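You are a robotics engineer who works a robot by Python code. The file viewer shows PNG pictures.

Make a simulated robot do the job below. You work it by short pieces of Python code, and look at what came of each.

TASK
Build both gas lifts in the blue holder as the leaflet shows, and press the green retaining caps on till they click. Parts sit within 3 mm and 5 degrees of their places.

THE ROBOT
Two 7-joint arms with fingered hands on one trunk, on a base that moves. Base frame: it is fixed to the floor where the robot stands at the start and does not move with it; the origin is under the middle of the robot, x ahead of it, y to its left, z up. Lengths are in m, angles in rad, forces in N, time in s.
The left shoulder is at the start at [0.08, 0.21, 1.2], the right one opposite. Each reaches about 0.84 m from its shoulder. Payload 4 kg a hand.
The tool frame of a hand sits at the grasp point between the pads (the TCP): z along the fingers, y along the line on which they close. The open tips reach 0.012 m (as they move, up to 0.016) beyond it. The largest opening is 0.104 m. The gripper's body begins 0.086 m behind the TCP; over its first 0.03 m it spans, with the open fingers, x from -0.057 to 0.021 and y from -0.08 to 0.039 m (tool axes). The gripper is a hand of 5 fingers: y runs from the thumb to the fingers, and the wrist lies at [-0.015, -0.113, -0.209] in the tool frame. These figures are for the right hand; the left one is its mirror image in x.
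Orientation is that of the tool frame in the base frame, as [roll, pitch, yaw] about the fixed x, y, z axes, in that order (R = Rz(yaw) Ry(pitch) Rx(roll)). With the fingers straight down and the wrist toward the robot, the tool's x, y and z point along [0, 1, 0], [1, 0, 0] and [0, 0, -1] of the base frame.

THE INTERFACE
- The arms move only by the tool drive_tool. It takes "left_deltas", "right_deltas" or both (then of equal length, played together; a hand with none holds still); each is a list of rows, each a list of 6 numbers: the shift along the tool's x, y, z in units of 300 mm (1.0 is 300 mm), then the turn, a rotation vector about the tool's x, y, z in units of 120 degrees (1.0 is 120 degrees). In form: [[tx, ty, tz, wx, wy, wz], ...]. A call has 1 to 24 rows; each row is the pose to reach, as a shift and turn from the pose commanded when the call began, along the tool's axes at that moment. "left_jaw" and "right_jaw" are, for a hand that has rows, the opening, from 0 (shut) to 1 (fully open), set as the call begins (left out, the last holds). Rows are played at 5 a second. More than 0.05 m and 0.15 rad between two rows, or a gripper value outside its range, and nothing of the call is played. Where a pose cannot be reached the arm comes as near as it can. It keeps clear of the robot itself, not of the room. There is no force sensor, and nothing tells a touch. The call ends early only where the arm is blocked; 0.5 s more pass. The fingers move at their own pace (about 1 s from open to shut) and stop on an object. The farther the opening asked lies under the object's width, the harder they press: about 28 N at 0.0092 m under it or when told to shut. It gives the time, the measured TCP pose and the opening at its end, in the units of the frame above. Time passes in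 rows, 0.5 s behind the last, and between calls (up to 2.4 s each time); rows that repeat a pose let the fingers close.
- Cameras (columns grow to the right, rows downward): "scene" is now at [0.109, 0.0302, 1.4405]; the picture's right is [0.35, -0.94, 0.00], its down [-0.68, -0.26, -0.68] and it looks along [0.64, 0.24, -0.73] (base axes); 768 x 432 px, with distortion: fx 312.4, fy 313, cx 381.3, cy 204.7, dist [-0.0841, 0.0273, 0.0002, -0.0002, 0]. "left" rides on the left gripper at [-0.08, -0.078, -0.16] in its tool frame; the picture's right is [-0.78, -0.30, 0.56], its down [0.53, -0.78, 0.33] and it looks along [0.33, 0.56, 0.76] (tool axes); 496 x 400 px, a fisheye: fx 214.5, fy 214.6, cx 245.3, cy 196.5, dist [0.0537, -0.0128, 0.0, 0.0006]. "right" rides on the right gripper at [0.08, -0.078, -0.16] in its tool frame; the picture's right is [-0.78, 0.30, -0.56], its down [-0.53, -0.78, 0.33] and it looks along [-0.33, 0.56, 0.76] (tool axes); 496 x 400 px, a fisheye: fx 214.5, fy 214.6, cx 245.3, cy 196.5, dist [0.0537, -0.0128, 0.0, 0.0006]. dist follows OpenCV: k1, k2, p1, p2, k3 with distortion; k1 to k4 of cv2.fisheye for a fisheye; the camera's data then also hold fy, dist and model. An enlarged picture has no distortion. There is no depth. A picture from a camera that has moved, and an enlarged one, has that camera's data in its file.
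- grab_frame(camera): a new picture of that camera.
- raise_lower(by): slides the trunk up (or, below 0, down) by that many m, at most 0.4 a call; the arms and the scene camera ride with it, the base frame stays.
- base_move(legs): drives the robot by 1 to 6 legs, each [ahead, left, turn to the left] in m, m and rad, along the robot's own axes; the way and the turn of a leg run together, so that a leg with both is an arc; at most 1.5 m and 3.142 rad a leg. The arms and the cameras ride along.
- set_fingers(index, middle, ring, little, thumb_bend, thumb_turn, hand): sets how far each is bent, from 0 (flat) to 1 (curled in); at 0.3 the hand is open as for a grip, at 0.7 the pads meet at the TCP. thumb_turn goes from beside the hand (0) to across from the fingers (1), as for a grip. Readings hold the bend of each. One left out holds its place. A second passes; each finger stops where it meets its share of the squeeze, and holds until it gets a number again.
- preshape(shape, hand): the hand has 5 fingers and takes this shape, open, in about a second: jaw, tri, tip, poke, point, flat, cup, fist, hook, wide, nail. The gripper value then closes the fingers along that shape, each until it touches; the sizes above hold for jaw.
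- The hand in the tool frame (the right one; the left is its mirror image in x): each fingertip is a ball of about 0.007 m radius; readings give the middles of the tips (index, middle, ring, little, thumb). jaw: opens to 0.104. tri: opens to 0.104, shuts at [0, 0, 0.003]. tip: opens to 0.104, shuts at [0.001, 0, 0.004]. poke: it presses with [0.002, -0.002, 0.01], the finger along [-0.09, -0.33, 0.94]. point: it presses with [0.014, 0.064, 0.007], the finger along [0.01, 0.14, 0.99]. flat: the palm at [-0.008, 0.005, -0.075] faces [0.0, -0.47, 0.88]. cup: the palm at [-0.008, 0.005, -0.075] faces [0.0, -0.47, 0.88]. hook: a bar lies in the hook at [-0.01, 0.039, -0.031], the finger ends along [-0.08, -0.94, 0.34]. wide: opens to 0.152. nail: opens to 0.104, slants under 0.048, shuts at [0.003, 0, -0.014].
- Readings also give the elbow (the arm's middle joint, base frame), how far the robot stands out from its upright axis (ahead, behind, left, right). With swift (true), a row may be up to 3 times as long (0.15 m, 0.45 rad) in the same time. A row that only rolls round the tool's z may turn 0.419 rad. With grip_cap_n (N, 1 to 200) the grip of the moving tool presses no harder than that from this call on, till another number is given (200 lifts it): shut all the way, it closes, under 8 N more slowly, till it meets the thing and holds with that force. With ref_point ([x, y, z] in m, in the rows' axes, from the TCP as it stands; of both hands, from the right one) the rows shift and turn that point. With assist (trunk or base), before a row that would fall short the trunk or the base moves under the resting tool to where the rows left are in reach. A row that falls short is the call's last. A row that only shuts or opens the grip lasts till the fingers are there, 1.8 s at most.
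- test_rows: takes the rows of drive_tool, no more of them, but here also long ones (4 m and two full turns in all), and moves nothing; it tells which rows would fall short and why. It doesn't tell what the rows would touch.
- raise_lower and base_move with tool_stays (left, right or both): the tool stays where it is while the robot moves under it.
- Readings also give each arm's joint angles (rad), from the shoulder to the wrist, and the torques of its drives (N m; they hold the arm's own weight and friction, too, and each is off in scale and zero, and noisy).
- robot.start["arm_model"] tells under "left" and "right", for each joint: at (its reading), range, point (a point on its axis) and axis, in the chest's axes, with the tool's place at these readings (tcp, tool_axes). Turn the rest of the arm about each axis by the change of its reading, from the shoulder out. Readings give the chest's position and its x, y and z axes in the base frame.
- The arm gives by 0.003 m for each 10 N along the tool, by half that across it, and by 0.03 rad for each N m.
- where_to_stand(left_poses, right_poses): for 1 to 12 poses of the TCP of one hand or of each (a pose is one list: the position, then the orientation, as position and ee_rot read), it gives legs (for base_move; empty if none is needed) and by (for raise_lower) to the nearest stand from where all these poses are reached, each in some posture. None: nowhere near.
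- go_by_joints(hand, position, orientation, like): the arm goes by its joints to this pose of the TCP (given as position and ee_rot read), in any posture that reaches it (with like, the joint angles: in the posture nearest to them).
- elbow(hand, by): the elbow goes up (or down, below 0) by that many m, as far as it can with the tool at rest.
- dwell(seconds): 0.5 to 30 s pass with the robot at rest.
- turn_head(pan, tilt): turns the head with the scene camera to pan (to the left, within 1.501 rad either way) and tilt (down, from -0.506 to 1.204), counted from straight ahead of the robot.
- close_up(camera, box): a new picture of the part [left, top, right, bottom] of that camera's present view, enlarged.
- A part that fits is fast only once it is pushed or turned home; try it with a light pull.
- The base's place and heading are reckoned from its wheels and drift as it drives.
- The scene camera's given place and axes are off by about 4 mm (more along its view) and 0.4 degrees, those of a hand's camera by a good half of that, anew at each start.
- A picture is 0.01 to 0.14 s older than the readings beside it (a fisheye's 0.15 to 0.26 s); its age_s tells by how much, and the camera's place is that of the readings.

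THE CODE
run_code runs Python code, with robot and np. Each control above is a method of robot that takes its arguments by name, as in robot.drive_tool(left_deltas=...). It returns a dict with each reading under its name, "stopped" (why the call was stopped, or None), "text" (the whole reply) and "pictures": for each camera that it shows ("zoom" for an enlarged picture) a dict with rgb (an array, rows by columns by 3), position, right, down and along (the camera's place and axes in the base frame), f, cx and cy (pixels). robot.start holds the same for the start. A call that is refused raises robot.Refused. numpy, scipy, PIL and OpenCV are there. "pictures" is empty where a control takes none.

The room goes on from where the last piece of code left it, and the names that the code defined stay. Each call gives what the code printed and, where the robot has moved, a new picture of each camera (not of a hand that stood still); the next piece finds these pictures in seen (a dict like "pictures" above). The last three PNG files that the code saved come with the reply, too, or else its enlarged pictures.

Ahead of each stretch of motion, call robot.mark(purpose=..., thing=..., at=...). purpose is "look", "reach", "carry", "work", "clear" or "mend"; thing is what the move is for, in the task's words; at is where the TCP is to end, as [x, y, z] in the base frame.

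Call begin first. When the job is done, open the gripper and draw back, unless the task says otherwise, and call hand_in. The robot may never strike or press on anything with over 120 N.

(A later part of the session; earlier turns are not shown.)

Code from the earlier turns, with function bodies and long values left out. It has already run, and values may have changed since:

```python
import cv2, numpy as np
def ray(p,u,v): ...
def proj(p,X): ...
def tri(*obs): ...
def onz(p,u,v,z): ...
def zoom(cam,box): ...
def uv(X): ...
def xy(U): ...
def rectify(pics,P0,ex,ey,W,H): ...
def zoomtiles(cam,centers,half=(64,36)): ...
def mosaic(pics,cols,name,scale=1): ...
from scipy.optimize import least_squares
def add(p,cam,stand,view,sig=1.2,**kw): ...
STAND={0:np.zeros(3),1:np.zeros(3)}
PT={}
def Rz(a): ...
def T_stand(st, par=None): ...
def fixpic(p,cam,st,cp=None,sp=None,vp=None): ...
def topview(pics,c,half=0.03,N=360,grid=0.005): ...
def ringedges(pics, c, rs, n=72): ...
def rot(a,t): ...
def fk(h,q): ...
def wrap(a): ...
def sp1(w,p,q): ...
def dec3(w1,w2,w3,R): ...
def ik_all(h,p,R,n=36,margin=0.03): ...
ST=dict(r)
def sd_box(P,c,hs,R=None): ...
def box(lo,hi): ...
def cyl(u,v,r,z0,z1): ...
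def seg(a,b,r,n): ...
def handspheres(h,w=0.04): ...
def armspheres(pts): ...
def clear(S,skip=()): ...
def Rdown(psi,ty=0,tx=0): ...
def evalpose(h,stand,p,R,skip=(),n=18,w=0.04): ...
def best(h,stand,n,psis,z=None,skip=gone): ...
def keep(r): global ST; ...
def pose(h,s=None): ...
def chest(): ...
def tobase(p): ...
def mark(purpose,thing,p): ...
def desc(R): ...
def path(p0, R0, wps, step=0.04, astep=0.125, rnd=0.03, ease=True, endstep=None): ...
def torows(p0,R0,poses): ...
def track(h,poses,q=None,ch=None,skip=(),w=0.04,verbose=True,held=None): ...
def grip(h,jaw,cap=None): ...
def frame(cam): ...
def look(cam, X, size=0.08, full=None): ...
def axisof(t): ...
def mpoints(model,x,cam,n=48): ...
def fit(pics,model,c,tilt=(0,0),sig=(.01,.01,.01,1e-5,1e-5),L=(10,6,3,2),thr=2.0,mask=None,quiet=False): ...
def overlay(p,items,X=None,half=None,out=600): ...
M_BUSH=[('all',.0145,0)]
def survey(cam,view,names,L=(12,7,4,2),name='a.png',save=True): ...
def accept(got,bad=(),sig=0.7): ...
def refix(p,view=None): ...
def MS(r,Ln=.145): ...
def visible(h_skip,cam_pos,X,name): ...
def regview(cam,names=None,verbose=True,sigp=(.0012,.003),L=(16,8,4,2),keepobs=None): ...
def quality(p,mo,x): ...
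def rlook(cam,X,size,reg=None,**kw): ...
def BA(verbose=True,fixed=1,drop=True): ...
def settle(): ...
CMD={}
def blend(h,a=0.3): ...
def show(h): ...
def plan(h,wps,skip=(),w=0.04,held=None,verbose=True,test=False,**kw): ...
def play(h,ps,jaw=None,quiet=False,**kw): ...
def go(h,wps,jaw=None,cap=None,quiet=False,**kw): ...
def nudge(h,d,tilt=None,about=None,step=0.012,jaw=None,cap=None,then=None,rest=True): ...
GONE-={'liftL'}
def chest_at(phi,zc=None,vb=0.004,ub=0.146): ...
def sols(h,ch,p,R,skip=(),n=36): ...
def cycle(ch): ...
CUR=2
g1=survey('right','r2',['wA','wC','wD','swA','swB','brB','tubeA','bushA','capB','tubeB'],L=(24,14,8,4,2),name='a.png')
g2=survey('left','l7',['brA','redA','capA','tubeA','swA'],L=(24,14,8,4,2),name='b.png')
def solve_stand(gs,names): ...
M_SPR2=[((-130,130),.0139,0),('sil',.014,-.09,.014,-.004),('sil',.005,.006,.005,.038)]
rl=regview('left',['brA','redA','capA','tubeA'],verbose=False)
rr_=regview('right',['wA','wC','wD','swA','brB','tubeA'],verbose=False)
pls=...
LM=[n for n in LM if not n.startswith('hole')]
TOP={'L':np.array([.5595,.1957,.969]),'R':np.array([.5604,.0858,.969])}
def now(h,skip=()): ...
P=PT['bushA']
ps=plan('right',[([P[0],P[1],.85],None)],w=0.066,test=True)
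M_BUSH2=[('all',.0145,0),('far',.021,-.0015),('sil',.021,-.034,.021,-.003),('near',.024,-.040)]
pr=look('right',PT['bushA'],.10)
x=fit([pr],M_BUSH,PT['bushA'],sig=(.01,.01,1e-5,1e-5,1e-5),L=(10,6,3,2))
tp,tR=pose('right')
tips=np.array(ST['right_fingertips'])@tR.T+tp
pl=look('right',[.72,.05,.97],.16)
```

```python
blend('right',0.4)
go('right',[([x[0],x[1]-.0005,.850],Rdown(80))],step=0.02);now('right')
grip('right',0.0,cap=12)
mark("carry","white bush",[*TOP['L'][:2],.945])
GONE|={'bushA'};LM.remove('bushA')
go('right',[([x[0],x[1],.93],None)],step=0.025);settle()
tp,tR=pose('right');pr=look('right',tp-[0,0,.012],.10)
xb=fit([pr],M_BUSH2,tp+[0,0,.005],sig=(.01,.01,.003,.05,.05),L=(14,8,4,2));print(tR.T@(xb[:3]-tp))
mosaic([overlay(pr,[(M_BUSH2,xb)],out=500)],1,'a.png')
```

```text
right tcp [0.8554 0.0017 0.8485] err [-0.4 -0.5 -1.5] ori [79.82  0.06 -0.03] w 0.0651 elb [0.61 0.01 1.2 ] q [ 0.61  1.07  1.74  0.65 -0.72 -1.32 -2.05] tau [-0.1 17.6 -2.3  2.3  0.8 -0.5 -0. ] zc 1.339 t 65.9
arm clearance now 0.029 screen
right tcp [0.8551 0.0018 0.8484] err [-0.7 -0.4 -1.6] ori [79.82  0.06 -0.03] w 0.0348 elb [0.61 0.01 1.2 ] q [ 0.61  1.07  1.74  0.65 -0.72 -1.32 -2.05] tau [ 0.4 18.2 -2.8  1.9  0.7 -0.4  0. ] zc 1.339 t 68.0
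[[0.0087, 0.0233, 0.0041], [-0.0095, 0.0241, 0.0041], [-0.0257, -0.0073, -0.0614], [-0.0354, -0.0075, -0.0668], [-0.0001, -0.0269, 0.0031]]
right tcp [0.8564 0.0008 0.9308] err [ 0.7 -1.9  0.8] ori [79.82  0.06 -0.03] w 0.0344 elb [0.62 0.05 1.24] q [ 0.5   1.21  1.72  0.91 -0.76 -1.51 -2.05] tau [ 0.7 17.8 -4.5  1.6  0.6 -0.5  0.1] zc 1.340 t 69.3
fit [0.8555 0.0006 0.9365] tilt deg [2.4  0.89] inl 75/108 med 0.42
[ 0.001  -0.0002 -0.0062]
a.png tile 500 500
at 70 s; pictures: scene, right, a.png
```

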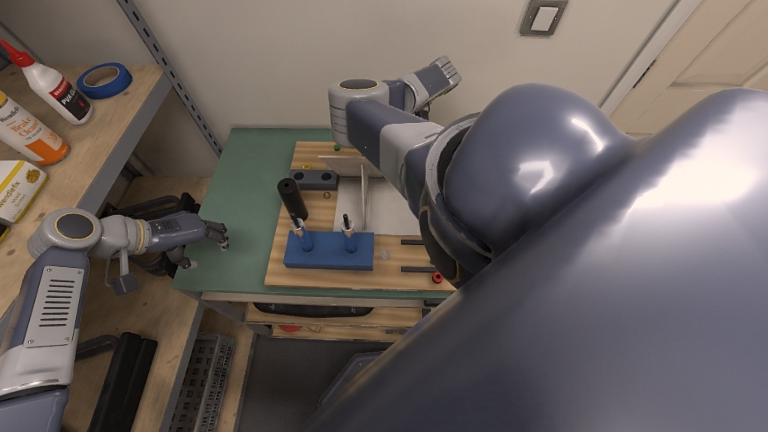

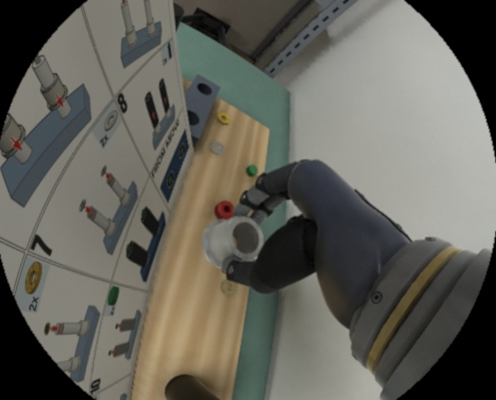

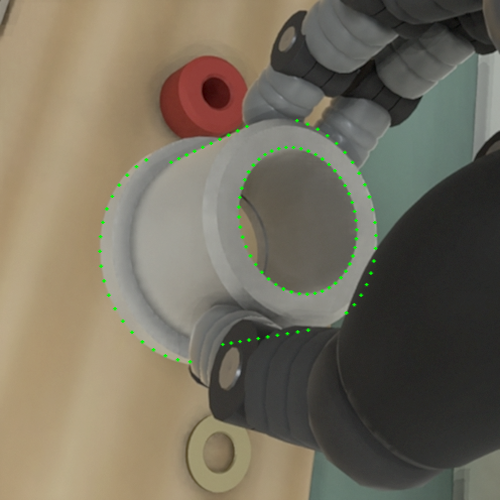

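```python
heldB=[[0,0,0.0,.022],[0,0,.012,.026]]
T=TOP['L'];p=CMD['right'][0]
ps=plan('right',[([p[0]-.01,p[1],1.145],None),([.58,.175,1.145],Rdown(70)),([T[0],T[1],1.085],None),([T[0],T[1],1.009],None)],skip=('liftL',),w=0.042,held=heldB,test=True)
play('right',ps);settle();now('right')
tp,tR=pose('right')
pr=look('right',T+[0,0,.01],.12);pl=look('left',T+[0,0,.01],.14);psn=look('scene',T+[0,0,.01],.14)
mosaic([overlay(q,[(M_SPR2,[*T,0,0]),(M_BUSH2,[*(tp+[0,0,.006]),0,0])],out=500) for q in (pr,pl,psn)],3,'a.png')
```

```text
rows 19 maxerr 0.0001 arm 0.090 screen hand 0.050 liftR held 0.028 screen end q [-0.98  1.31  1.97  2.08 -0.48 -1.35 -1.62] elbow [0.254 0.177 1.271]
every row is in reach
right tcp [0.559  0.1927 1.0094] err [-0.5 -3.   0.4] ori [70.18  0.06  0.15] w 0.0344 elb [0.27 0.19 1.32] q [-0.9   1.47  2.05  2.09 -0.55 -1.29 -1.79] tau [ 0.6 12.2 -5.7  2.6  0.8 -0.3 -0. ] zc 1.339 t 74.7
arm clearance now 0.131 screen
a.png tile 500 500
at 75 s; pictures: scene, right, a.png
```

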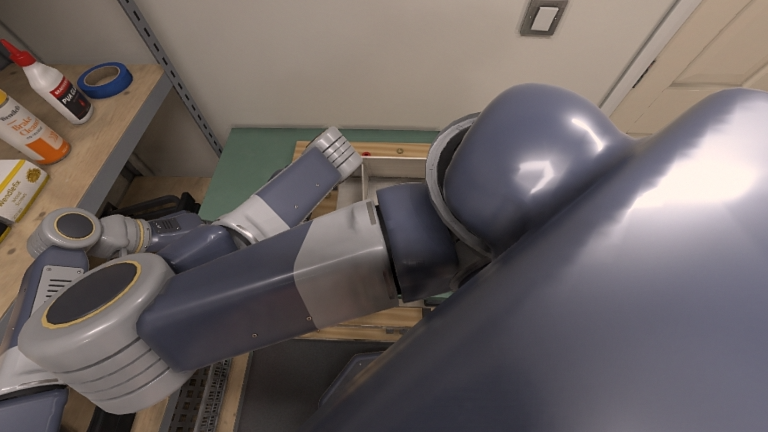

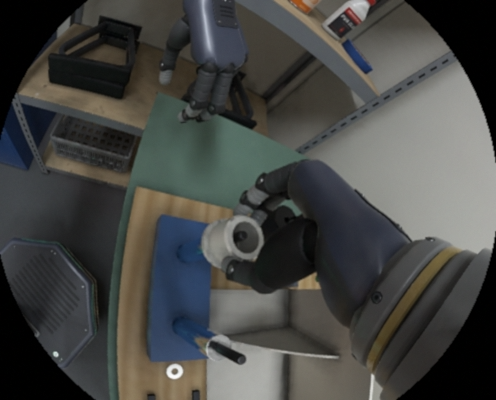

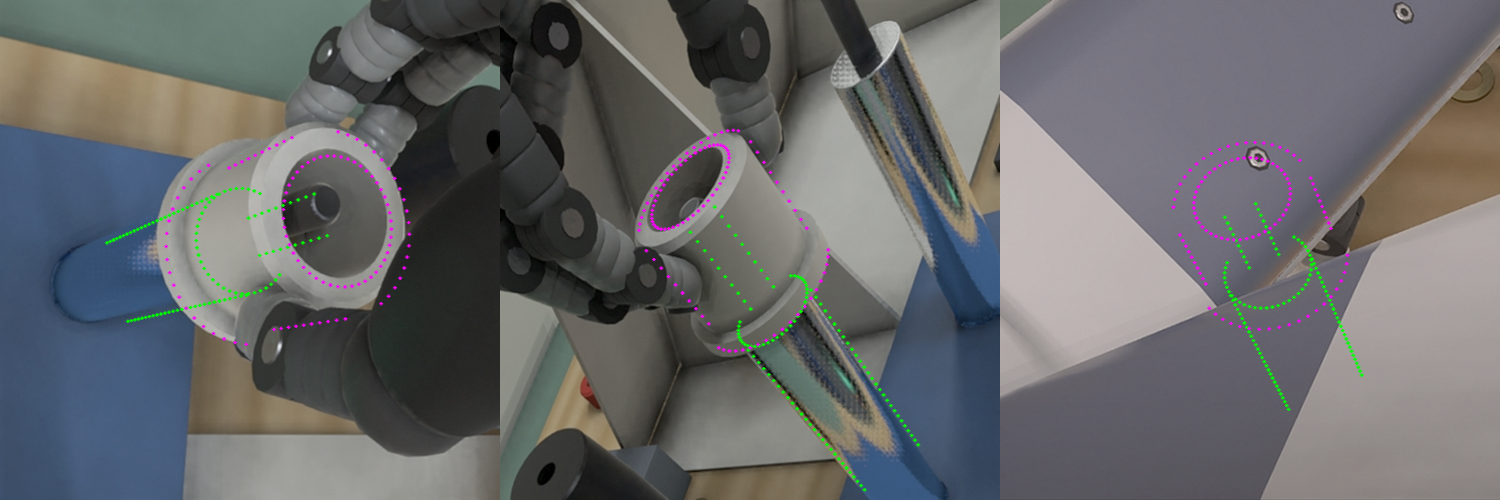

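```python
def shiftcam(p,d):
    q=dict(p);q['position']=p['position']-d;return q
def localreg(p,model,X,L=(14,8,4,2),tilt=(0,0),thr=2.0,quiet=False,mask=None):
    x=fit([p],model,X,tilt=tilt,sig=(.004,.004,.004,1e-5,1e-5),L=L,quiet=True,thr=thr,mask=mask);d=x[:3]-X
    r=(X-p['position']);r/=np.linalg.norm(r);d=d-r*(d@r)
    q=shiftcam(p,d)
    if not quiet: print('local',p['cam'],np.round(d*1000,1),'q %.2f'%quality(q,model,np.array([*X,*tilt])))
    return q
# rod length from the right spring, seen by both cameras
TR=TOP['R'];a=look('right',TR+[0,0,.025],.08);b=look('left',TR+[0,0,.025],.08)
M_CT=[((-130,130),.0139,0),('sil',.014,-.03,.014,-.004),('sil',.005,.006,.005,.035)]
a=localreg(a,M_CT,TR);b=localreg(b,M_CT,TR)
for r0 in (.0035,.004,.0045):
    xx=fit([a,b],[('all',r0,0)],TR+[0,0,.044],sig=(.001,.001,.004,1e-5,1e-5),L=(5,3,2));print(r0,xx[:3]-TR)
mosaic([overlay(q,[(M_CT,[*TR,0,0]),([('all',.004,0)],TR.tolist()[:2]+[TR[2]+.044,0,0])],TR+[0,0,.035],.018,out=450) for q in (a,b)],2,'a.png')
```

```text
local right [-0.5  1.8 -0.9] q 0.85
local left [1.1 0.3 0.8] q 0.88
fit [0.5588 0.087  1.0144] tilt deg [0. 0.] inl 58/96 med 0.53
0.0035 [-0.0016  0.0012  0.0454]
fit [0.5593 0.0869 1.0144] tilt deg [ 0. -0.] inl 36/96 med 0.79
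0.004 [-0.0011  0.0011  0.0454]
fit [0.5586 0.0863 1.0146] tilt deg [-0.  0.] inl 28/96 med 0.68
0.0045 [-0.0018  0.0005  0.0456]
a.png tile 450 450
at 75 s; pictures: a.png
```

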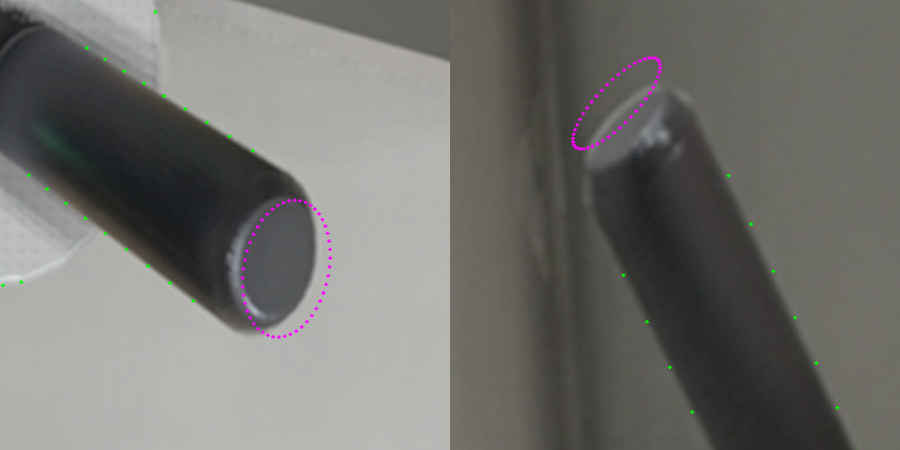

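```python
xx=fit([a,b],[('all',.0036,0),('sil',.005,-.015,.005,-.002)],TR+[0,0,.042],sig=(.001,.001,.002,1e-5,1e-5),L=(3,2));print(xx[:3]-TR)
RODL=.042
M_TIP=[('all',.0036,RODL)]
mr=[('all',.0036,RODL),('sil',.005,.030,.005,.040),('sil',.014,-.115,.014,-.05),('near',.0143,-.12)]
ml=[('far',.0036,RODL),('sil',.014,-.10,.014,-.006)]
pr2=localreg(pr,mr,T,L=(12,8,4,2));pl2=localreg(pl,ml,T,L=(8,4,2))
M_BUSH3=[('all',.0145,0),('all',.0195,0),('sil',.021,-.034,.021,-.003),('near',.024,-.040)]
xb=fit([pr2,pl2],M_BUSH3,tp+[0,0,.006],sig=(.01,.01,.01,.05,.05),L=(12,8,4,2))
bot=xb[:3]-axisof(xb[3:])*.04;print('bottom-T',bot-T,'top-T',xb[:3]-T)
mosaic([overlay(pr2,[(mr,[*T,0,0]),(M_BUSH3,xb)],out=600),overlay(pl2,[(ml,[*T,0,0]),(M_BUSH3,xb)],T+[0,0,.02],.045,out=600)],2,'a.png')
```

```text
fit [0.5606 0.0859 1.0115] tilt deg [0. 0.] inl 84/112 med 0.45
[0.0002 0.0001 0.0425]
local right [-1.   2.2 -0. ] q 0.81
local left [ 1.5 -0.9  2.8] q 0.28
fit [0.5602 0.193  1.0132] tilt deg [ 3.84 -0.59] inl 115/272 med 0.60
bottom-T [-0.0019 -0.0023  0.0043] top-T [ 0.0007 -0.0027  0.0442]
a.png tile 600 600
at 75 s; pictures: a.png
```

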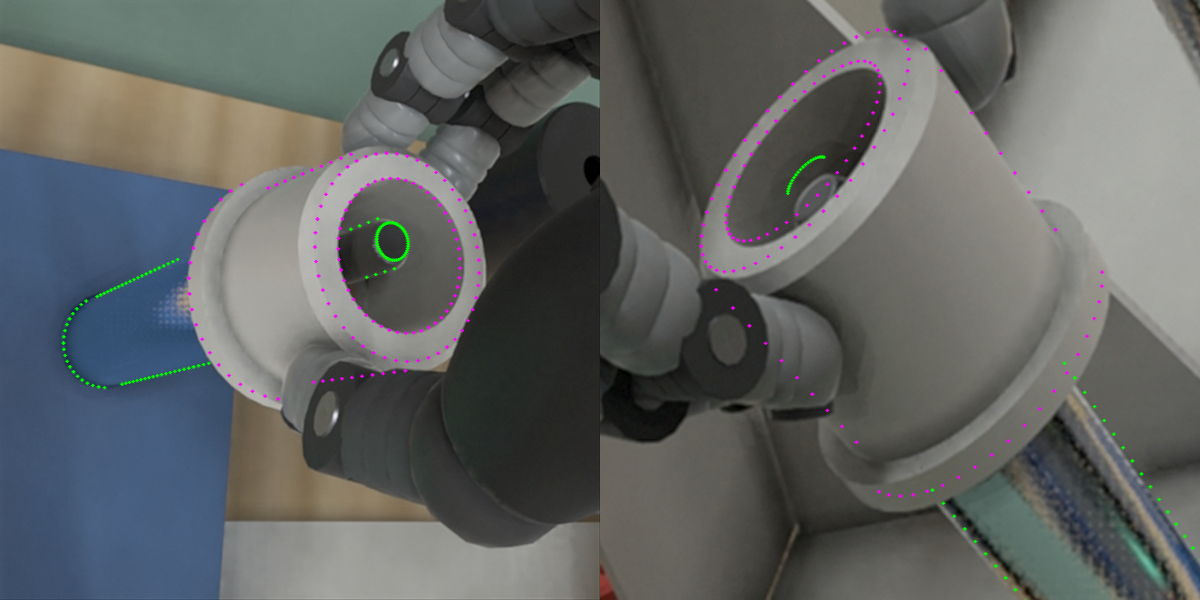

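```python
def fitshape(pics,mf,x0,s0,sig,ssig,L=(8,4,2,2),thr=2.0,mask=None):
    x0=np.array([*x0,*s0],float);x=x0.copy();sg=np.array([*sig,*ssig])
    ims=[cv2.GaussianBlur(np.sqrt(p['rgb'].astype(np.float32)*128),(0,0),0.8) for p in pics]
    for l in L:
        D=[]
        for j,(p,im) in enumerate(zip(pics,ims)):
            P,T_=mpoints(mf(x[5:],j),x,p['position']);q=proj(p,P);t=proj(p,P+T_*1e-4)-q;t/=np.linalg.norm(t,axis=1)[:,None]+1e-12;nr=np.stack([-t[:,1],t[:,0]],1)
            s=np.arange(-l-1,l+1.01,0.25);g=0
            for o in (-1.5,0,1.5):
                Q=(q[:,None]+s[None,:,None]*nr[:,None]+o*t[:,None]).astype(np.float32);g=g+cv2.remap(im,Q[...,0],Q[...,1],cv2.INTER_CUBIC,borderMode=cv2.BORDER_REPLICATE)/3
            g=np.linalg.norm(g[:,4:]-g[:,:-4],axis=2);s2=s[2:-2]
            ispk=np.zeros_like(g,bool);ispk[:,1:-1]=(g[:,1:-1]>=g[:,:-2])&(g[:,1:-1]>=g[:,2:])
            k=(np.minimum(g,25)*ispk*np.exp(-0.5*(s2/(l*0.9))**2)).argmax(1);ii=np.arange(len(k));ok=(g[ii,k]>thr)&ispk[ii,k]
            D.append((j,p,q+s2[k][:,None]*nr,nr,ok))
        res=lambda x:np.concatenate([(((proj(p,mpoints(mf(x[5:],j),x,p['position'])[0])-tq)*nr).sum(1))[ok] for j,p,tq,nr,ok in D]+[(x-x0)/sg])
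        x=least_squares(res,x,loss='cauchy',f_scale=max(0.6,l/4),x_scale=[1e-3]*3+[1e-2]*2+[1e-3]*len(s0)).x
    rr=res(x)[:-len(x)];print('fit',x[:3],np.round(np.degrees(x[3:5]),2),'shape',np.round(x[5:]*1000,2),'inl %d/%d'%((np.abs(rr)<1).sum(),len(rr)));return x
ml=[('far',.0036,RODL),('sil',.014,-.10,.014,-.006)]
pl2=localreg(shiftcam(pl,np.array([0,0,-.0005])),ml,T,L=(3,2,2))
mb=lambda s,j:[('all',s[0],0),('far',s[1],-s[4]),('sil',s[1],-.033,s[1],-.003),((-100,100),s[2],-s[3])]
xb=fitshape([pr2,pl2],mb,[.5602,.193,1.0135,0,0],[.0145,.021,.0245,.041,.0015],(.01,.01,.01,.05,.05),(.001,.001,.002,.003,.001),L=(12,8,4,2,2))
bot=xb[:3]-axisof(xb[3:5])*xb[8];print('bottom-T',bot-T,'top-T',xb[:3]-T)
mosaic([overlay(pr2,[(mr,[*T,0,0]),(mb(xb[5:],0),xb)],T+[0,0,.025],.04,out=600),overlay(pl2,[(ml,[*T,0,0]),(mb(xb[5:],0),xb)],T+[0,0,.02],.045,out=600)],2,'a.png')
```

```text
local left [ 1.6 -1.1  3.1] q 0.21
fit [0.561  0.1932 1.0124] [1.58 0.39] shape [14.62 21.66 25.57 40.75  1.3 ] inl 153/205
bottom-T [ 0.0004 -0.0028  0.0027] top-T [ 0.0015 -0.0025  0.0434]
a.png tile 600 600
at 75 s; pictures: a.png
```

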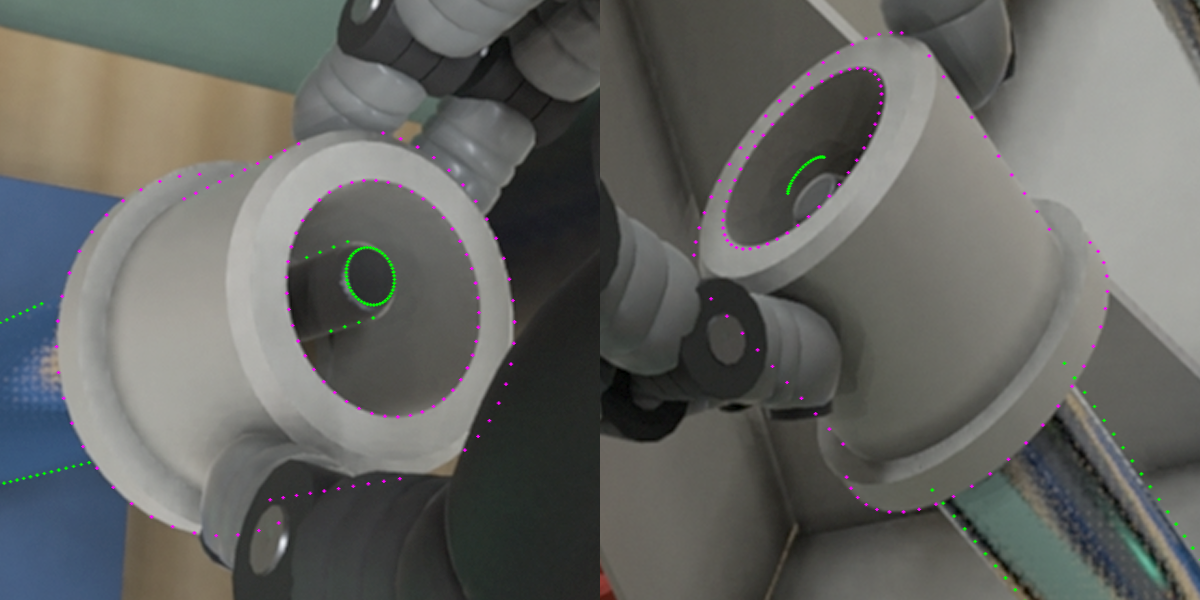

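```python
def edges(p,im,P,T_,l,thr):
    q=proj(p,P);t=proj(p,P+T_*1e-4)-q;t/=np.linalg.norm(t,axis=1)[:,None]+1e-12;nr=np.stack([-t[:,1],t[:,0]],1)
    s=np.arange(-l-1,l+1.01,0.25);g=0
    for o in (-1.5,0,1.5):
        Q=(q[:,None]+s[None,:,None]*nr[:,None]+o*t[:,None]).astype(np.float32);g=g+cv2.remap(im,Q[...,0],Q[...,1],cv2.INTER_CUBIC,borderMode=cv2.BORDER_REPLICATE)/3
    g=np.linalg.norm(g[:,4:]-g[:,:-4],axis=2);s2=s[2:-2]
    ispk=np.zeros_like(g,bool);ispk[:,1:-1]=(g[:,1:-1]>=g[:,:-2])&(g[:,1:-1]>=g[:,2:])
    k=(np.minimum(g,25)*ispk*np.exp(-0.5*(s2/(l*0.9))**2)).argmax(1);ii=np.arange(len(k));ok=(g[ii,k]>thr)&ispk[ii,k]
    return q+s2[k][:,None]*nr,nr,ok
def prep(p): return cv2.GaussianBlur(np.sqrt(p['rgb'].astype(np.float32)*128),(0,0),0.8)
def gradscore(p,P,T_,shifts):
    im=prep(p);gx=cv2.Sobel(im,cv2.CV_32F,1,0)/8;gy=cv2.Sobel(im,cv2.CV_32F,0,1)/8
    q=proj(p,P);t=proj(p,P+T_*1e-4)-q;t/=np.linalg.norm(t,axis=1)[:,None]+1e-12
    Q=(q[None]+shifts[:,None]).astype(np.float32)
    a=cv2.remap(gx,Q[...,0],Q[...,1],cv2.INTER_LINEAR);b=cv2.remap(gy,Q[...,0],Q[...,1],cv2.INTER_LINEAR)
    gn=np.linalg.norm(-t[None,:,1,None]*a+t[None,:,0,None]*b,axis=2);gt=np.linalg.norm(t[None,:,0,None]*a+t[None,:,1,None]*b,axis=2)
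    return np.sqrt(np.clip(gn-gt,0,12)).mean(1)
def localreg(p,model,X,rng=0.003,tilt=(0,0),thr=2.0,quiet=False):
    # sideways camera shift that brings a fixed model onto its edges: grid search, then refinement
    X=np.array(X,float);x=np.array([*X,*tilt]);P,T_=mpoints(model,x,p['position'])
    r=X-p['position'];r/=np.linalg.norm(r);e1=np.cross(r,[0,0,1.]);e1/=np.linalg.norm(e1);E=np.stack([e1,np.cross(r,e1)])
    c=P.mean(0);J=(proj(p,c+E*1e-3)-proj(p,c))/1e-3
    g=np.arange(-rng,rng+1e-9,0.0002);G=np.stack(np.meshgrid(g,g),-1).reshape(-1,2)
    sc=gradscore(p,P,T_,G@J)-0.03*((G/rng)**2).sum(1);a=G[sc.argmax()];im=prep(p)
    for l in (2.5,2):
        tq,nr,ok=edges(p,im,P+a@E,T_,l,thr)
        a=least_squares(lambda a_:np.concatenate([((proj(p,P+a_@E)-tq)*nr).sum(1)[ok],(a_-a)/0.001]),a,loss='cauchy',f_scale=0.6,x_scale=1e-3).x
    q=shiftcam(p,a@E)
    if not quiet: print('local',p['cam'],np.round(a@E*1000,1),'q %.2f'%quality(q,model,x))
    return q
RODL=.0425
mr=[('all',.0036,RODL),('sil',.005,.030,.005,.040),('sil',.014,-.115,.014,-.05),('near',.0143,-.12)]
ml=[((90,270),.0036,RODL),('sil',.014,-.10,.014,-.006)]
pr2=localreg(pr,mr,T);pl2=localreg(pl,ml,T)
M_BUSH3=[('all',.0146,0),('far',.0216,-.0015),('sil',.0216,-.033,.0216,-.003),((-100,100),.0255,-.041)]
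xb=fit([pr2,pl2],M_BUSH3,xb[:3]+[0,0,.002],sig=(.01,.01,.01,.05,.05),L=(12,8,4,2,2))
bot=xb[:3]-axisof(xb[3:5])*.041;print('bottom-T',bot-T,'top-T',xb[:3]-T)
mosaic([overlay(pr2,[(mr,[*T,0,0]),(M_BUSH3,xb)],T+[0,0,.025],.04,out=500),overlay(pl2,[(ml,[*T,0,0]),(M_BUSH3,xb)],T+[0,0,.02],.045,out=500)],2,'a.png')
```

```text
local right [-1.2  2.1 -0.2] q 0.82
local left [1.1 0.5 0.7] q 0.74
fit [0.5599 0.1926 1.015 ] tilt deg [ 0.94 -0.01] inl 128/228 med 0.57
bottom-T [-0.0003 -0.0031  0.005 ] top-T [ 0.0004 -0.0031  0.046 ]
a.png tile 500 500
at 75 s; pictures: a.png
```

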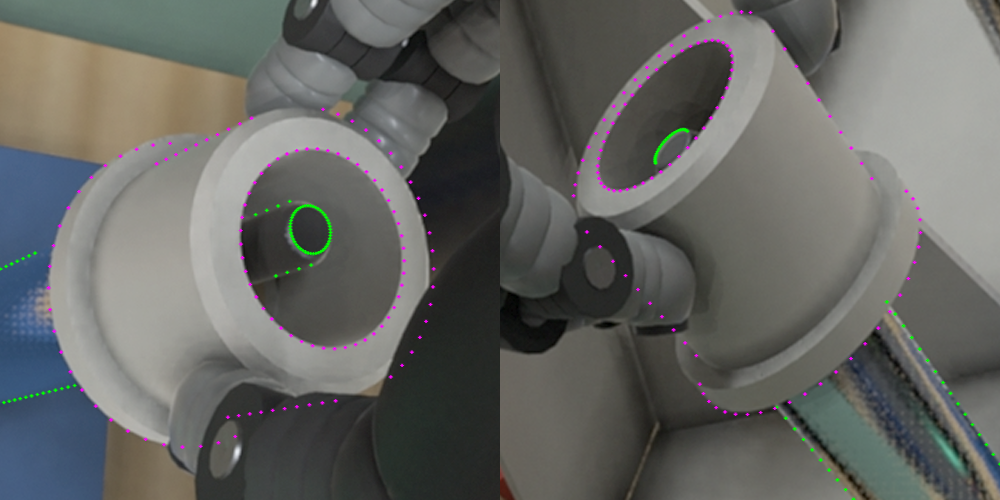

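```python
nudge('right',[.0003,.003,-.002],tilt=xb[3:5]*0.7,about=bot)
def meas_bush(T,init):
    pr=look('right',T+[0,0,.01],.12);pl=look('left',T+[0,0,.01],.14)
    pr2=localreg(pr,mr,T);pl2=localreg(pl,ml,T)
    xb=fit([pr2,pl2],M_BUSH3,init,sig=(.01,.01,.01,.05,.05),L=(14,8,4,2,2))
    bot=xb[:3]-axisof(xb[3:5])*.041;print('bottom-T',bot-T,'top-T',xb[:3]-T)
    mosaic([overlay(pr2,[(mr,[*T,0,0]),(M_BUSH3,xb)],T+[0,0,.025],.04,out=450),overlay(pl2,[(ml,[*T,0,0]),(M_BUSH3,xb)],T+[0,0,.02],.045,out=450)],2,'a.png')
    return xb,bot
xb,bot=meas_bush(T,T+[0,0,.044])
```

```text
right tcp [0.5581 0.1957 1.0073] err [-1.3 -3.   0.3] ori [70.12 -0.57  0.15] w 0.0343 elb [0.27 0.19 1.32] q [-0.91  1.46  2.05  2.08 -0.54 -1.27 -1.78] tau [ 0.2 12.4 -5.5  3.1  0.8 -0.2  0. ] zc 1.339 t 76.4
local right [0.7 0.8 0.6] q 0.89
local left [1.1 0.6 0.6] q 0.72
fit [0.5602 0.1965 1.0124] tilt deg [0.74 0.13] inl 132/228 med 0.53
bottom-T [0.0001 0.0007 0.0024] top-T [0.0007 0.0008 0.0434]
a.png tile 450 450
at 76 s; pictures: scene, right, a.png
```

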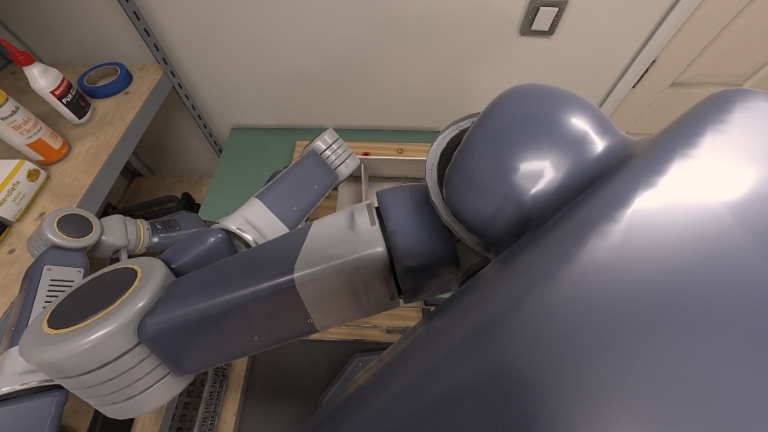

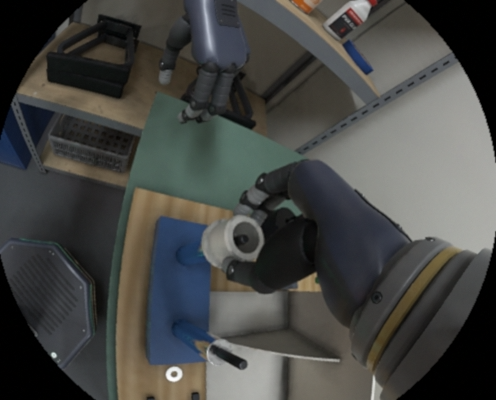

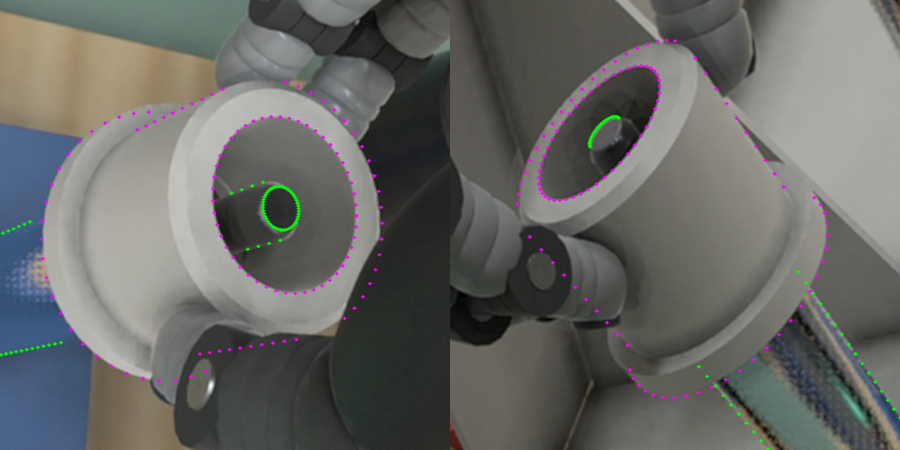

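```python
nudge('right',[-.0002,-.0006,-.001],then=[0,0,-.012],step=0.005)
ml=[('sil',.014,-.10,.014,-.02),('sil',.005,.034,.005,.040),((90,270),.0036,RODL)]
xb,bot=meas_bush(T,T+[0,0,.030])
```

```text
right tcp [0.5585 0.1975 0.9942] err [-0.7 -0.6  0.2] ori [70.12 -0.57  0.15] w 0.0344 elb [0.27 0.19 1.31] q [-0.91  1.43  2.09  2.06 -0.5  -1.25 -1.79] tau [ 0.3 12.8 -5.6  3.1  0.8 -0.3  0. ] zc 1.339 t 78.2
local right [-1.3  1.9 -0.3] q 0.81
local left [1.  0.7 0.4] q 0.76
fit [0.559  0.1961 0.999 ] tilt deg [0.14 0.69] inl 138/228 med 0.57
bottom-T [-0.0006 -0.0001 -0.0109] top-T [-0.0005  0.0004  0.03  ]
a.png tile 450 450
at 78 s; pictures: scene, right, a.png
```

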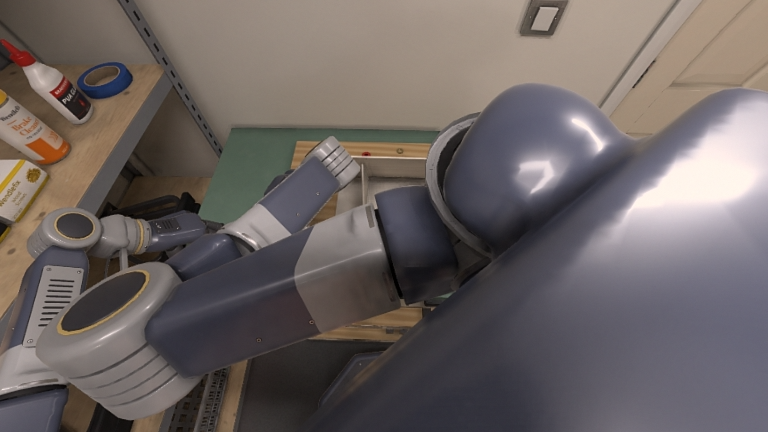

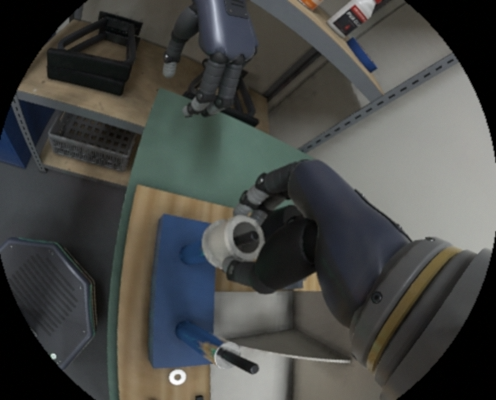

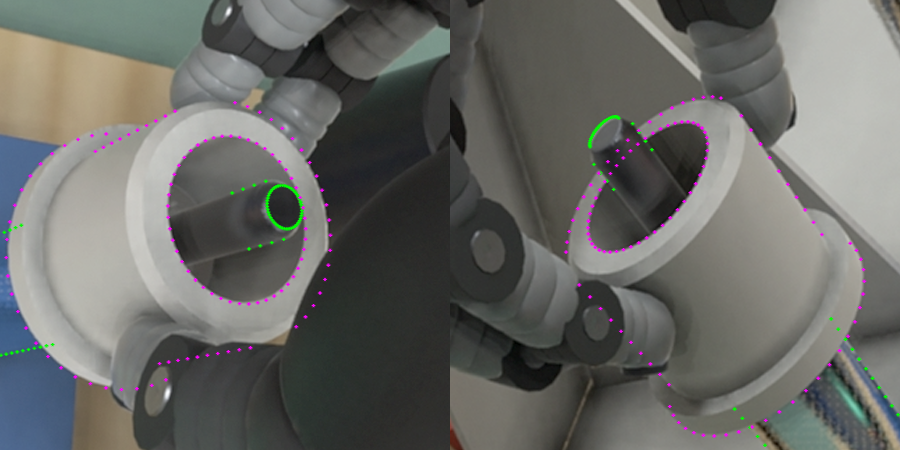

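```python
nudge('right',[0,0,-.051],step=0.015,rest=False)
mark("clear","white bush",[*T[:2],1.05])
grip('right',0.55);settle()
pl=look('left',T+[0,0,-.04],.22);pr=look('right',T+[0,0,-.08],.16)
xb=fit([pr,pl],M_BUSH3[1:],[T[0],T[1],.89],sig=(.002,.002,.01,.005,.005),L=(10,6,3,2))
mosaic([overlay(q,[(M_BUSH3[1:],xb)],out=450) for q in (pr,pl)],2,'a.png')
```

```text
right tcp [0.5593 0.1955 0.9425] err [ 0.1 -2.6 -0.5] ori [70.12 -0.46  0.15] w 0.0346 elb [0.28 0.19 1.27] q [-0.89  1.31  2.2   1.94 -0.34 -1.2  -1.85] tau [ 0.3 12.5 -5.2  4.1  0.8 -0.2 -0. ] zc 1.341 t 79.5
right tcp [0.5584 0.1966 0.9407] err [-0.8 -1.5 -2.3] ori [70.12 -0.57  0.15] w 0.0568 elb [0.27 0.19 1.27] q [-0.89  1.31  2.21  1.95 -0.34 -1.2  -1.85] tau [ 0.1 11.7 -5.1  4.   0.8 -0.1 -0. ] zc 1.341 t 81.0
[[0.0094, 0.0356, 0.0042], [-0.0093, 0.0354, 0.0038], [-0.0248, -0.0068, -0.0553], [-0.0369, -0.0069, -0.0636], [0.0001, -0.0369, 0.0033]]
fit [0.5589 0.1972 0.8907] tilt deg [-1.28 -0.02] inl 89/132 med 0.61
a.png tile 450 450
at 82 s; pictures: scene, right, a.png
```

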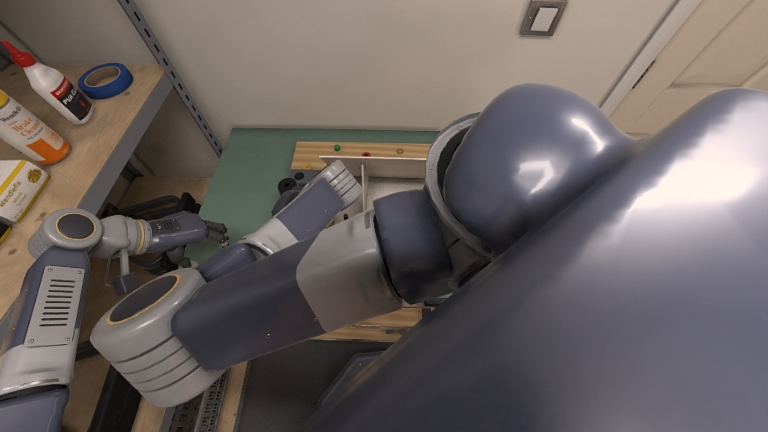

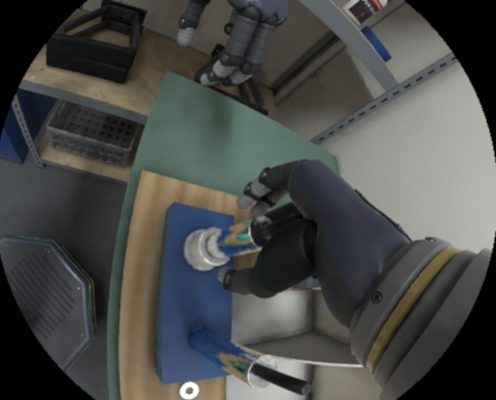

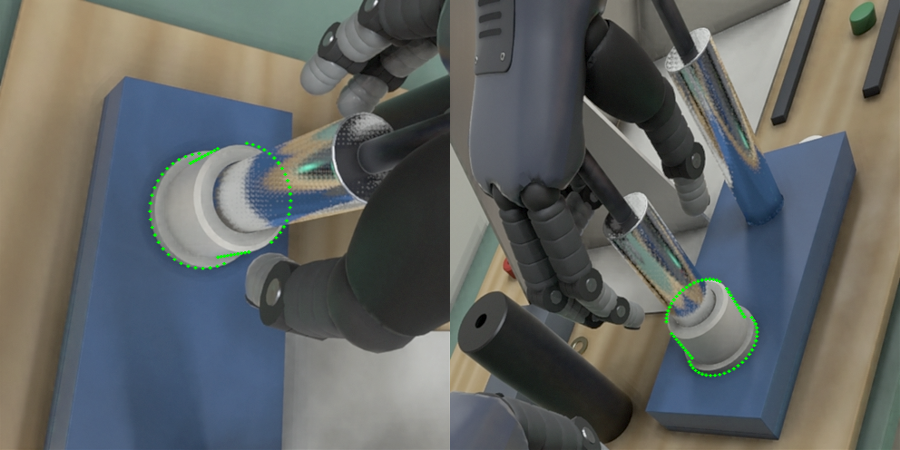

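```python
P=PT['bushB'];print(P)
mark("reach","white bush",[P[0],P[1],.85])
ps=plan('right',[([T[0],T[1],1.06],None),([.60,.14,1.13],None),([.86,-.235,1.13],Rdown(25)),([P[0],P[1],1.02],None),([P[0],P[1],.93],None)],skip=('liftL',),w=0.066,test=True)
play('right',ps,jaw=0.63);now('right');blend('right',.4)
ps=plan('right',[([P[0],P[1],.85],None)],w=0.066,test=True)
settle();pr=look('right',P,.10);x=fit([pr],M_BUSH3,P+[0,0,.0],sig=(.01,.01,.001,1e-5,1e-5),L=(14,8,4,2))
mosaic([overlay(pr,[(M_BUSH3,x)],out=400)],1,'a.png')
```

```text
[ 0.9031 -0.2553  0.8543]
rows 24 maxerr 0.0001 arm 0.087 screen hand 0.025 liftR held 9.000 None end q [ 0.98  1.26  1.83  0.83 -0.79 -1.13 -1.66] elbow [ 0.656 -0.083  1.254]
every row is in reach
right tcp [ 0.9025 -0.2549  0.9291] err [-0.7  0.4 -0.9] ori [24.97  0.06  0.15] w 0.0649 elb [ 0.65 -0.08  1.25] q [ 0.97  1.25  1.81  0.84 -0.78 -1.14 -1.65] tau [ 0.  19.2 -4.1  1.6  0.7 -0.1  0. ] zc 1.340 t 87.3
arm clearance now 0.085 screen
rows 3 maxerr 0.0000 arm 0.033 screen hand 0.026 tubeB held 9.000 None end q [ 1.1   1.1   1.82  0.56 -0.75 -0.96 -1.66] elbow [ 0.64  -0.116  1.209]
every row is in reach
fit [ 0.9021 -0.2571  0.8509] tilt deg [ 0. -0.] inl 100/114 med 0.25
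a.png tile 400 400
at 88 s; pictures: scene, right, a.png
```

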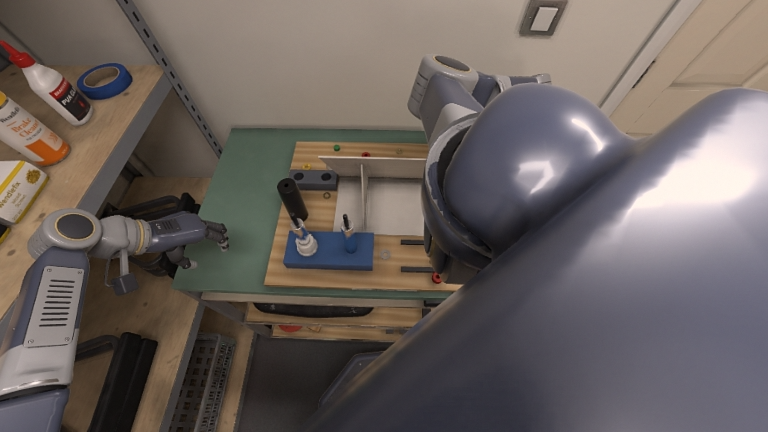

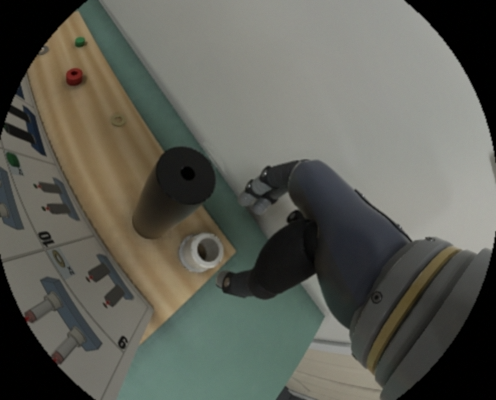

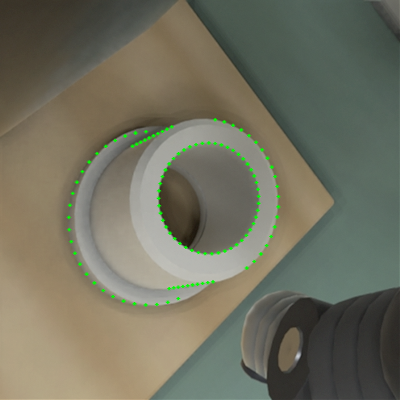

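```python
x=fit([pr],M_BUSH,[P[0],P[1],.8553],sig=(.01,.01,1e-5,1e-5,1e-5),L=(14,8,4,2))
regview('right',['swB','redB','capB','tubeB'],keepobs='r4')
go('right',[([x[0],x[1],.8505],Rdown(25))],step=0.025);now('right')
grip('right',0.0,cap=12)
mark("carry","white bush",[*TOP['R'][:2],.945])
GONE|={'bushB'};LM.remove('bushB')
go('right',[([x[0],x[1],.93],None)],step=0.025)
```

```text
fit [ 0.9004 -0.2563  0.8553] tilt deg [ 0. -0.] inl 33/48 med 0.68
right reg [ 0.6 -1.9  0.8 -1.   1.9 -1. ] swB:0.3 tubeB:0.1
right tcp [ 0.9017 -0.2561  0.8494] err [ 1.4  0.2 -1.1] ori [24.97  0.17  0.15] w 0.0649 elb [ 0.64 -0.12  1.21] q [ 1.11  1.1   1.83  0.55 -0.76 -0.96 -1.66] tau [ 0.6 18.6 -2.6  1.   0.7  0.1  0. ] zc 1.340 t 89.2
arm clearance now 0.031 screen
right tcp [ 0.8997 -0.2563  0.848 ] err [-0.7  0.1 -2.5] ori [24.97  0.06  0.15] w 0.035 elb [ 0.63 -0.12  1.21] q [ 1.11  1.1   1.83  0.56 -0.75 -0.96 -1.66] tau [ 0.2 19.  -2.5  1.3  0.7 -0.   0. ] zc 1.340 t 91.1
[[0.009, 0.0232, 0.0039], [-0.0087, 0.0245, 0.0042], [-0.0249, -0.0064, -0.0596], [-0.0356, -0.0074, -0.0661], [-0.0001, -0.027, 0.0035]]
right tcp [ 0.9008 -0.2569  0.9296] err [ 0.5 -0.6 -0.4] ori [24.97  0.06  0.15] w 0.0343 elb [ 0.65 -0.08  1.25] q [ 0.97  1.25  1.81  0.85 -0.78 -1.15 -1.66] tau [ 0.2 19.4 -4.5  1.4  0.8 -0.2 -0. ] zc 1.340 t 92.6
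at 93 s; pictures: scene, right, 382_zoom.png, 383_zoom.png
```

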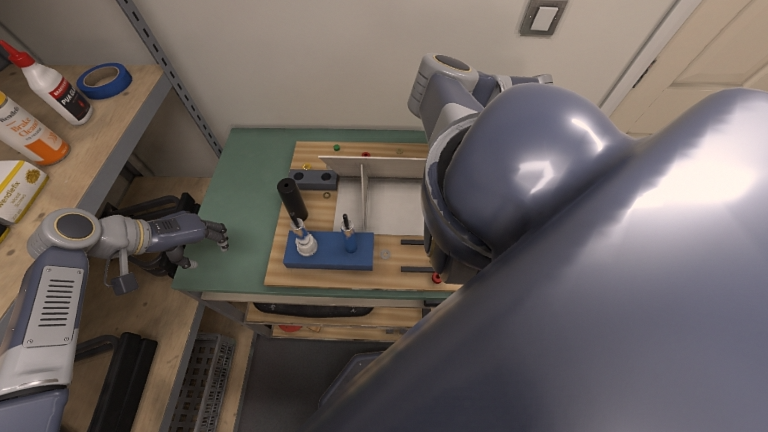

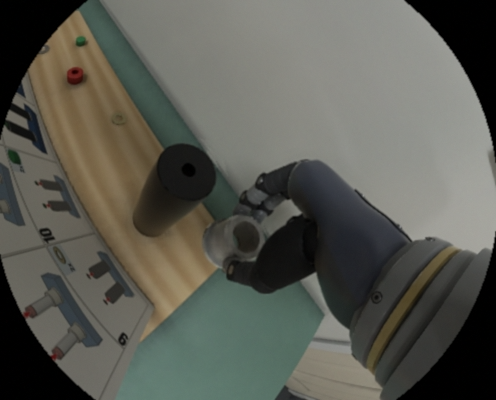

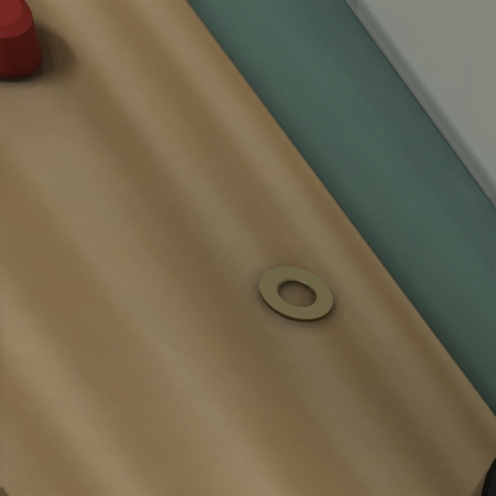

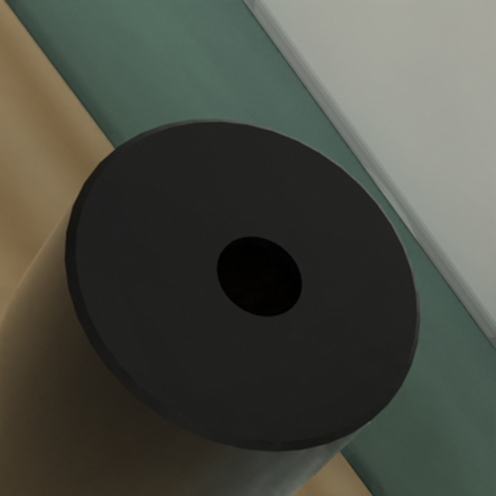

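```python
T=TOP['R'];p=CMD['right'][0]
ps=plan('right',[([p[0]-.005,p[1],1.15],None),([.585,.06,1.15],Rdown(70)),([T[0],T[1],1.085],None),([T[0],T[1]+.002,1.009],None)],skip=('liftR',),w=0.042,held=heldB,test=True)
play('right',ps);settle();now('right')
M_BUSH3=[('all',.0145,0),('far',.0214,-.0015),('sil',.0214,-.033,.0214,-.003),((-100,100),.025,-.0405)]
ml=[((90,270),.0036,RODL),('sil',.014,-.10,.014,-.006)]
xb,bot=meas_bush(T,pose('right')[0]+[0,0,.006])
```

```text
rows 22 maxerr 0.0001 arm 0.098 screen hand 0.028 screen held 0.023 tubeB end q [-0.59  1.44  2.16  2.27 -0.51 -1.58 -2.18] elbow [0.364 0.205 1.311]
every row is in reach
right tcp [0.5597 0.087  1.0089] err [-0.7 -0.8 -0.1] ori [69.89  0.06 -0.09] w 0.0342 elb [0.39 0.21 1.33] q [-0.52  1.5   2.2   2.27 -0.55 -1.56 -2.28] tau [ 0.6 11.3 -4.   3.3  0.5 -0.6  0.1] zc 1.339 t 98.0
arm clearance now 0.128 screen
local right [-0.9  1.6 -0.2] q 0.86
local left [2.1 0.7 1.3] q 0.73
fit [0.5608 0.0865 1.0144] tilt deg [0.95 0.14] inl 169/228 med 0.31
bottom-T [-0.0002  0.0006  0.0044] top-T [0.0004 0.0007 0.0454]
a.png tile 450 450
at 99 s; pictures: scene, right, a.png
```

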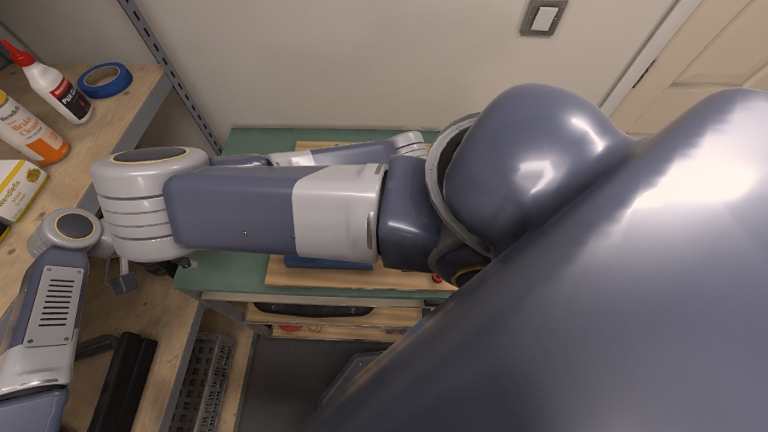

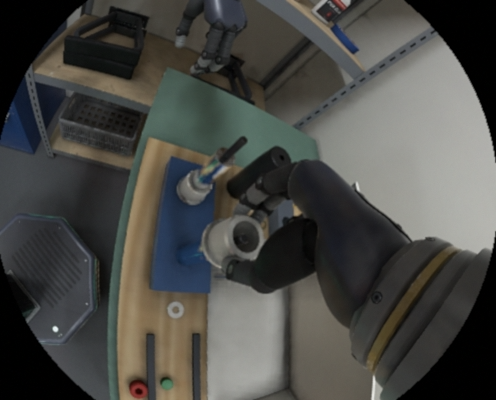

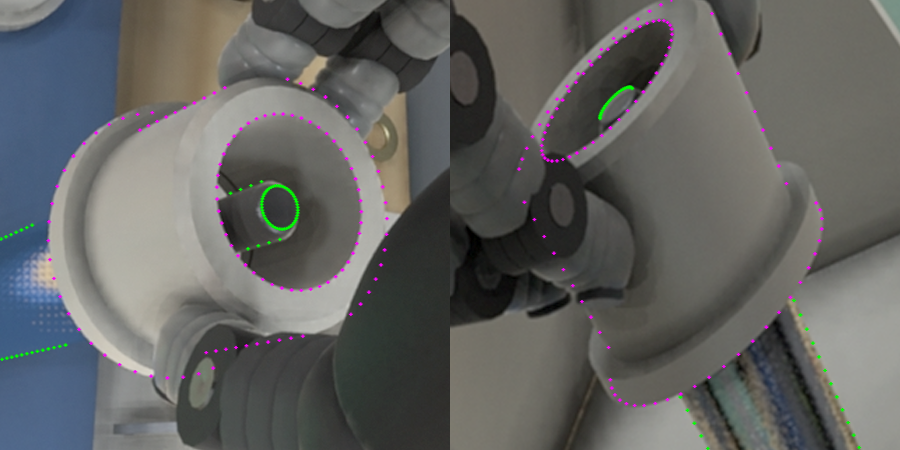

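```python
nudge('right',[.0002,-.0005,-.002],tilt=xb[3:5]*0.5,about=bot,then=[0,0,-.013],step=0.005)
ml=[('sil',.014,-.10,.014,-.02),('sil',.005,.034,.005,.040),((90,270),.0036,RODL)]
xb,bot=meas_bush(T,T+[0,0,.030])
```

```text
right tcp [0.5603 0.0865 0.9946] err [ 0.  -0.7  0.6] ori [69.89 -0.34 -0.26] w 0.034 elb [0.39 0.21 1.32] q [-0.51  1.46  2.25  2.25 -0.49 -1.55 -2.31] tau [ 0.4 12.2 -3.9  3.8  0.6 -0.7  0. ] zc 1.339 t 100.3
local right [0.4 1.4 0.6] q 0.73
local left [2.1 0.7 1.3] q 0.81
fit [0.5603 0.0855 1.0001] tilt deg [0.51 0.27] inl 170/228 med 0.28
bottom-T [-0.0005 -0.0005 -0.0099] top-T [-0.0001 -0.0003  0.0311]
a.png tile 450 450
at 100 s; pictures: scene, right, a.png
```

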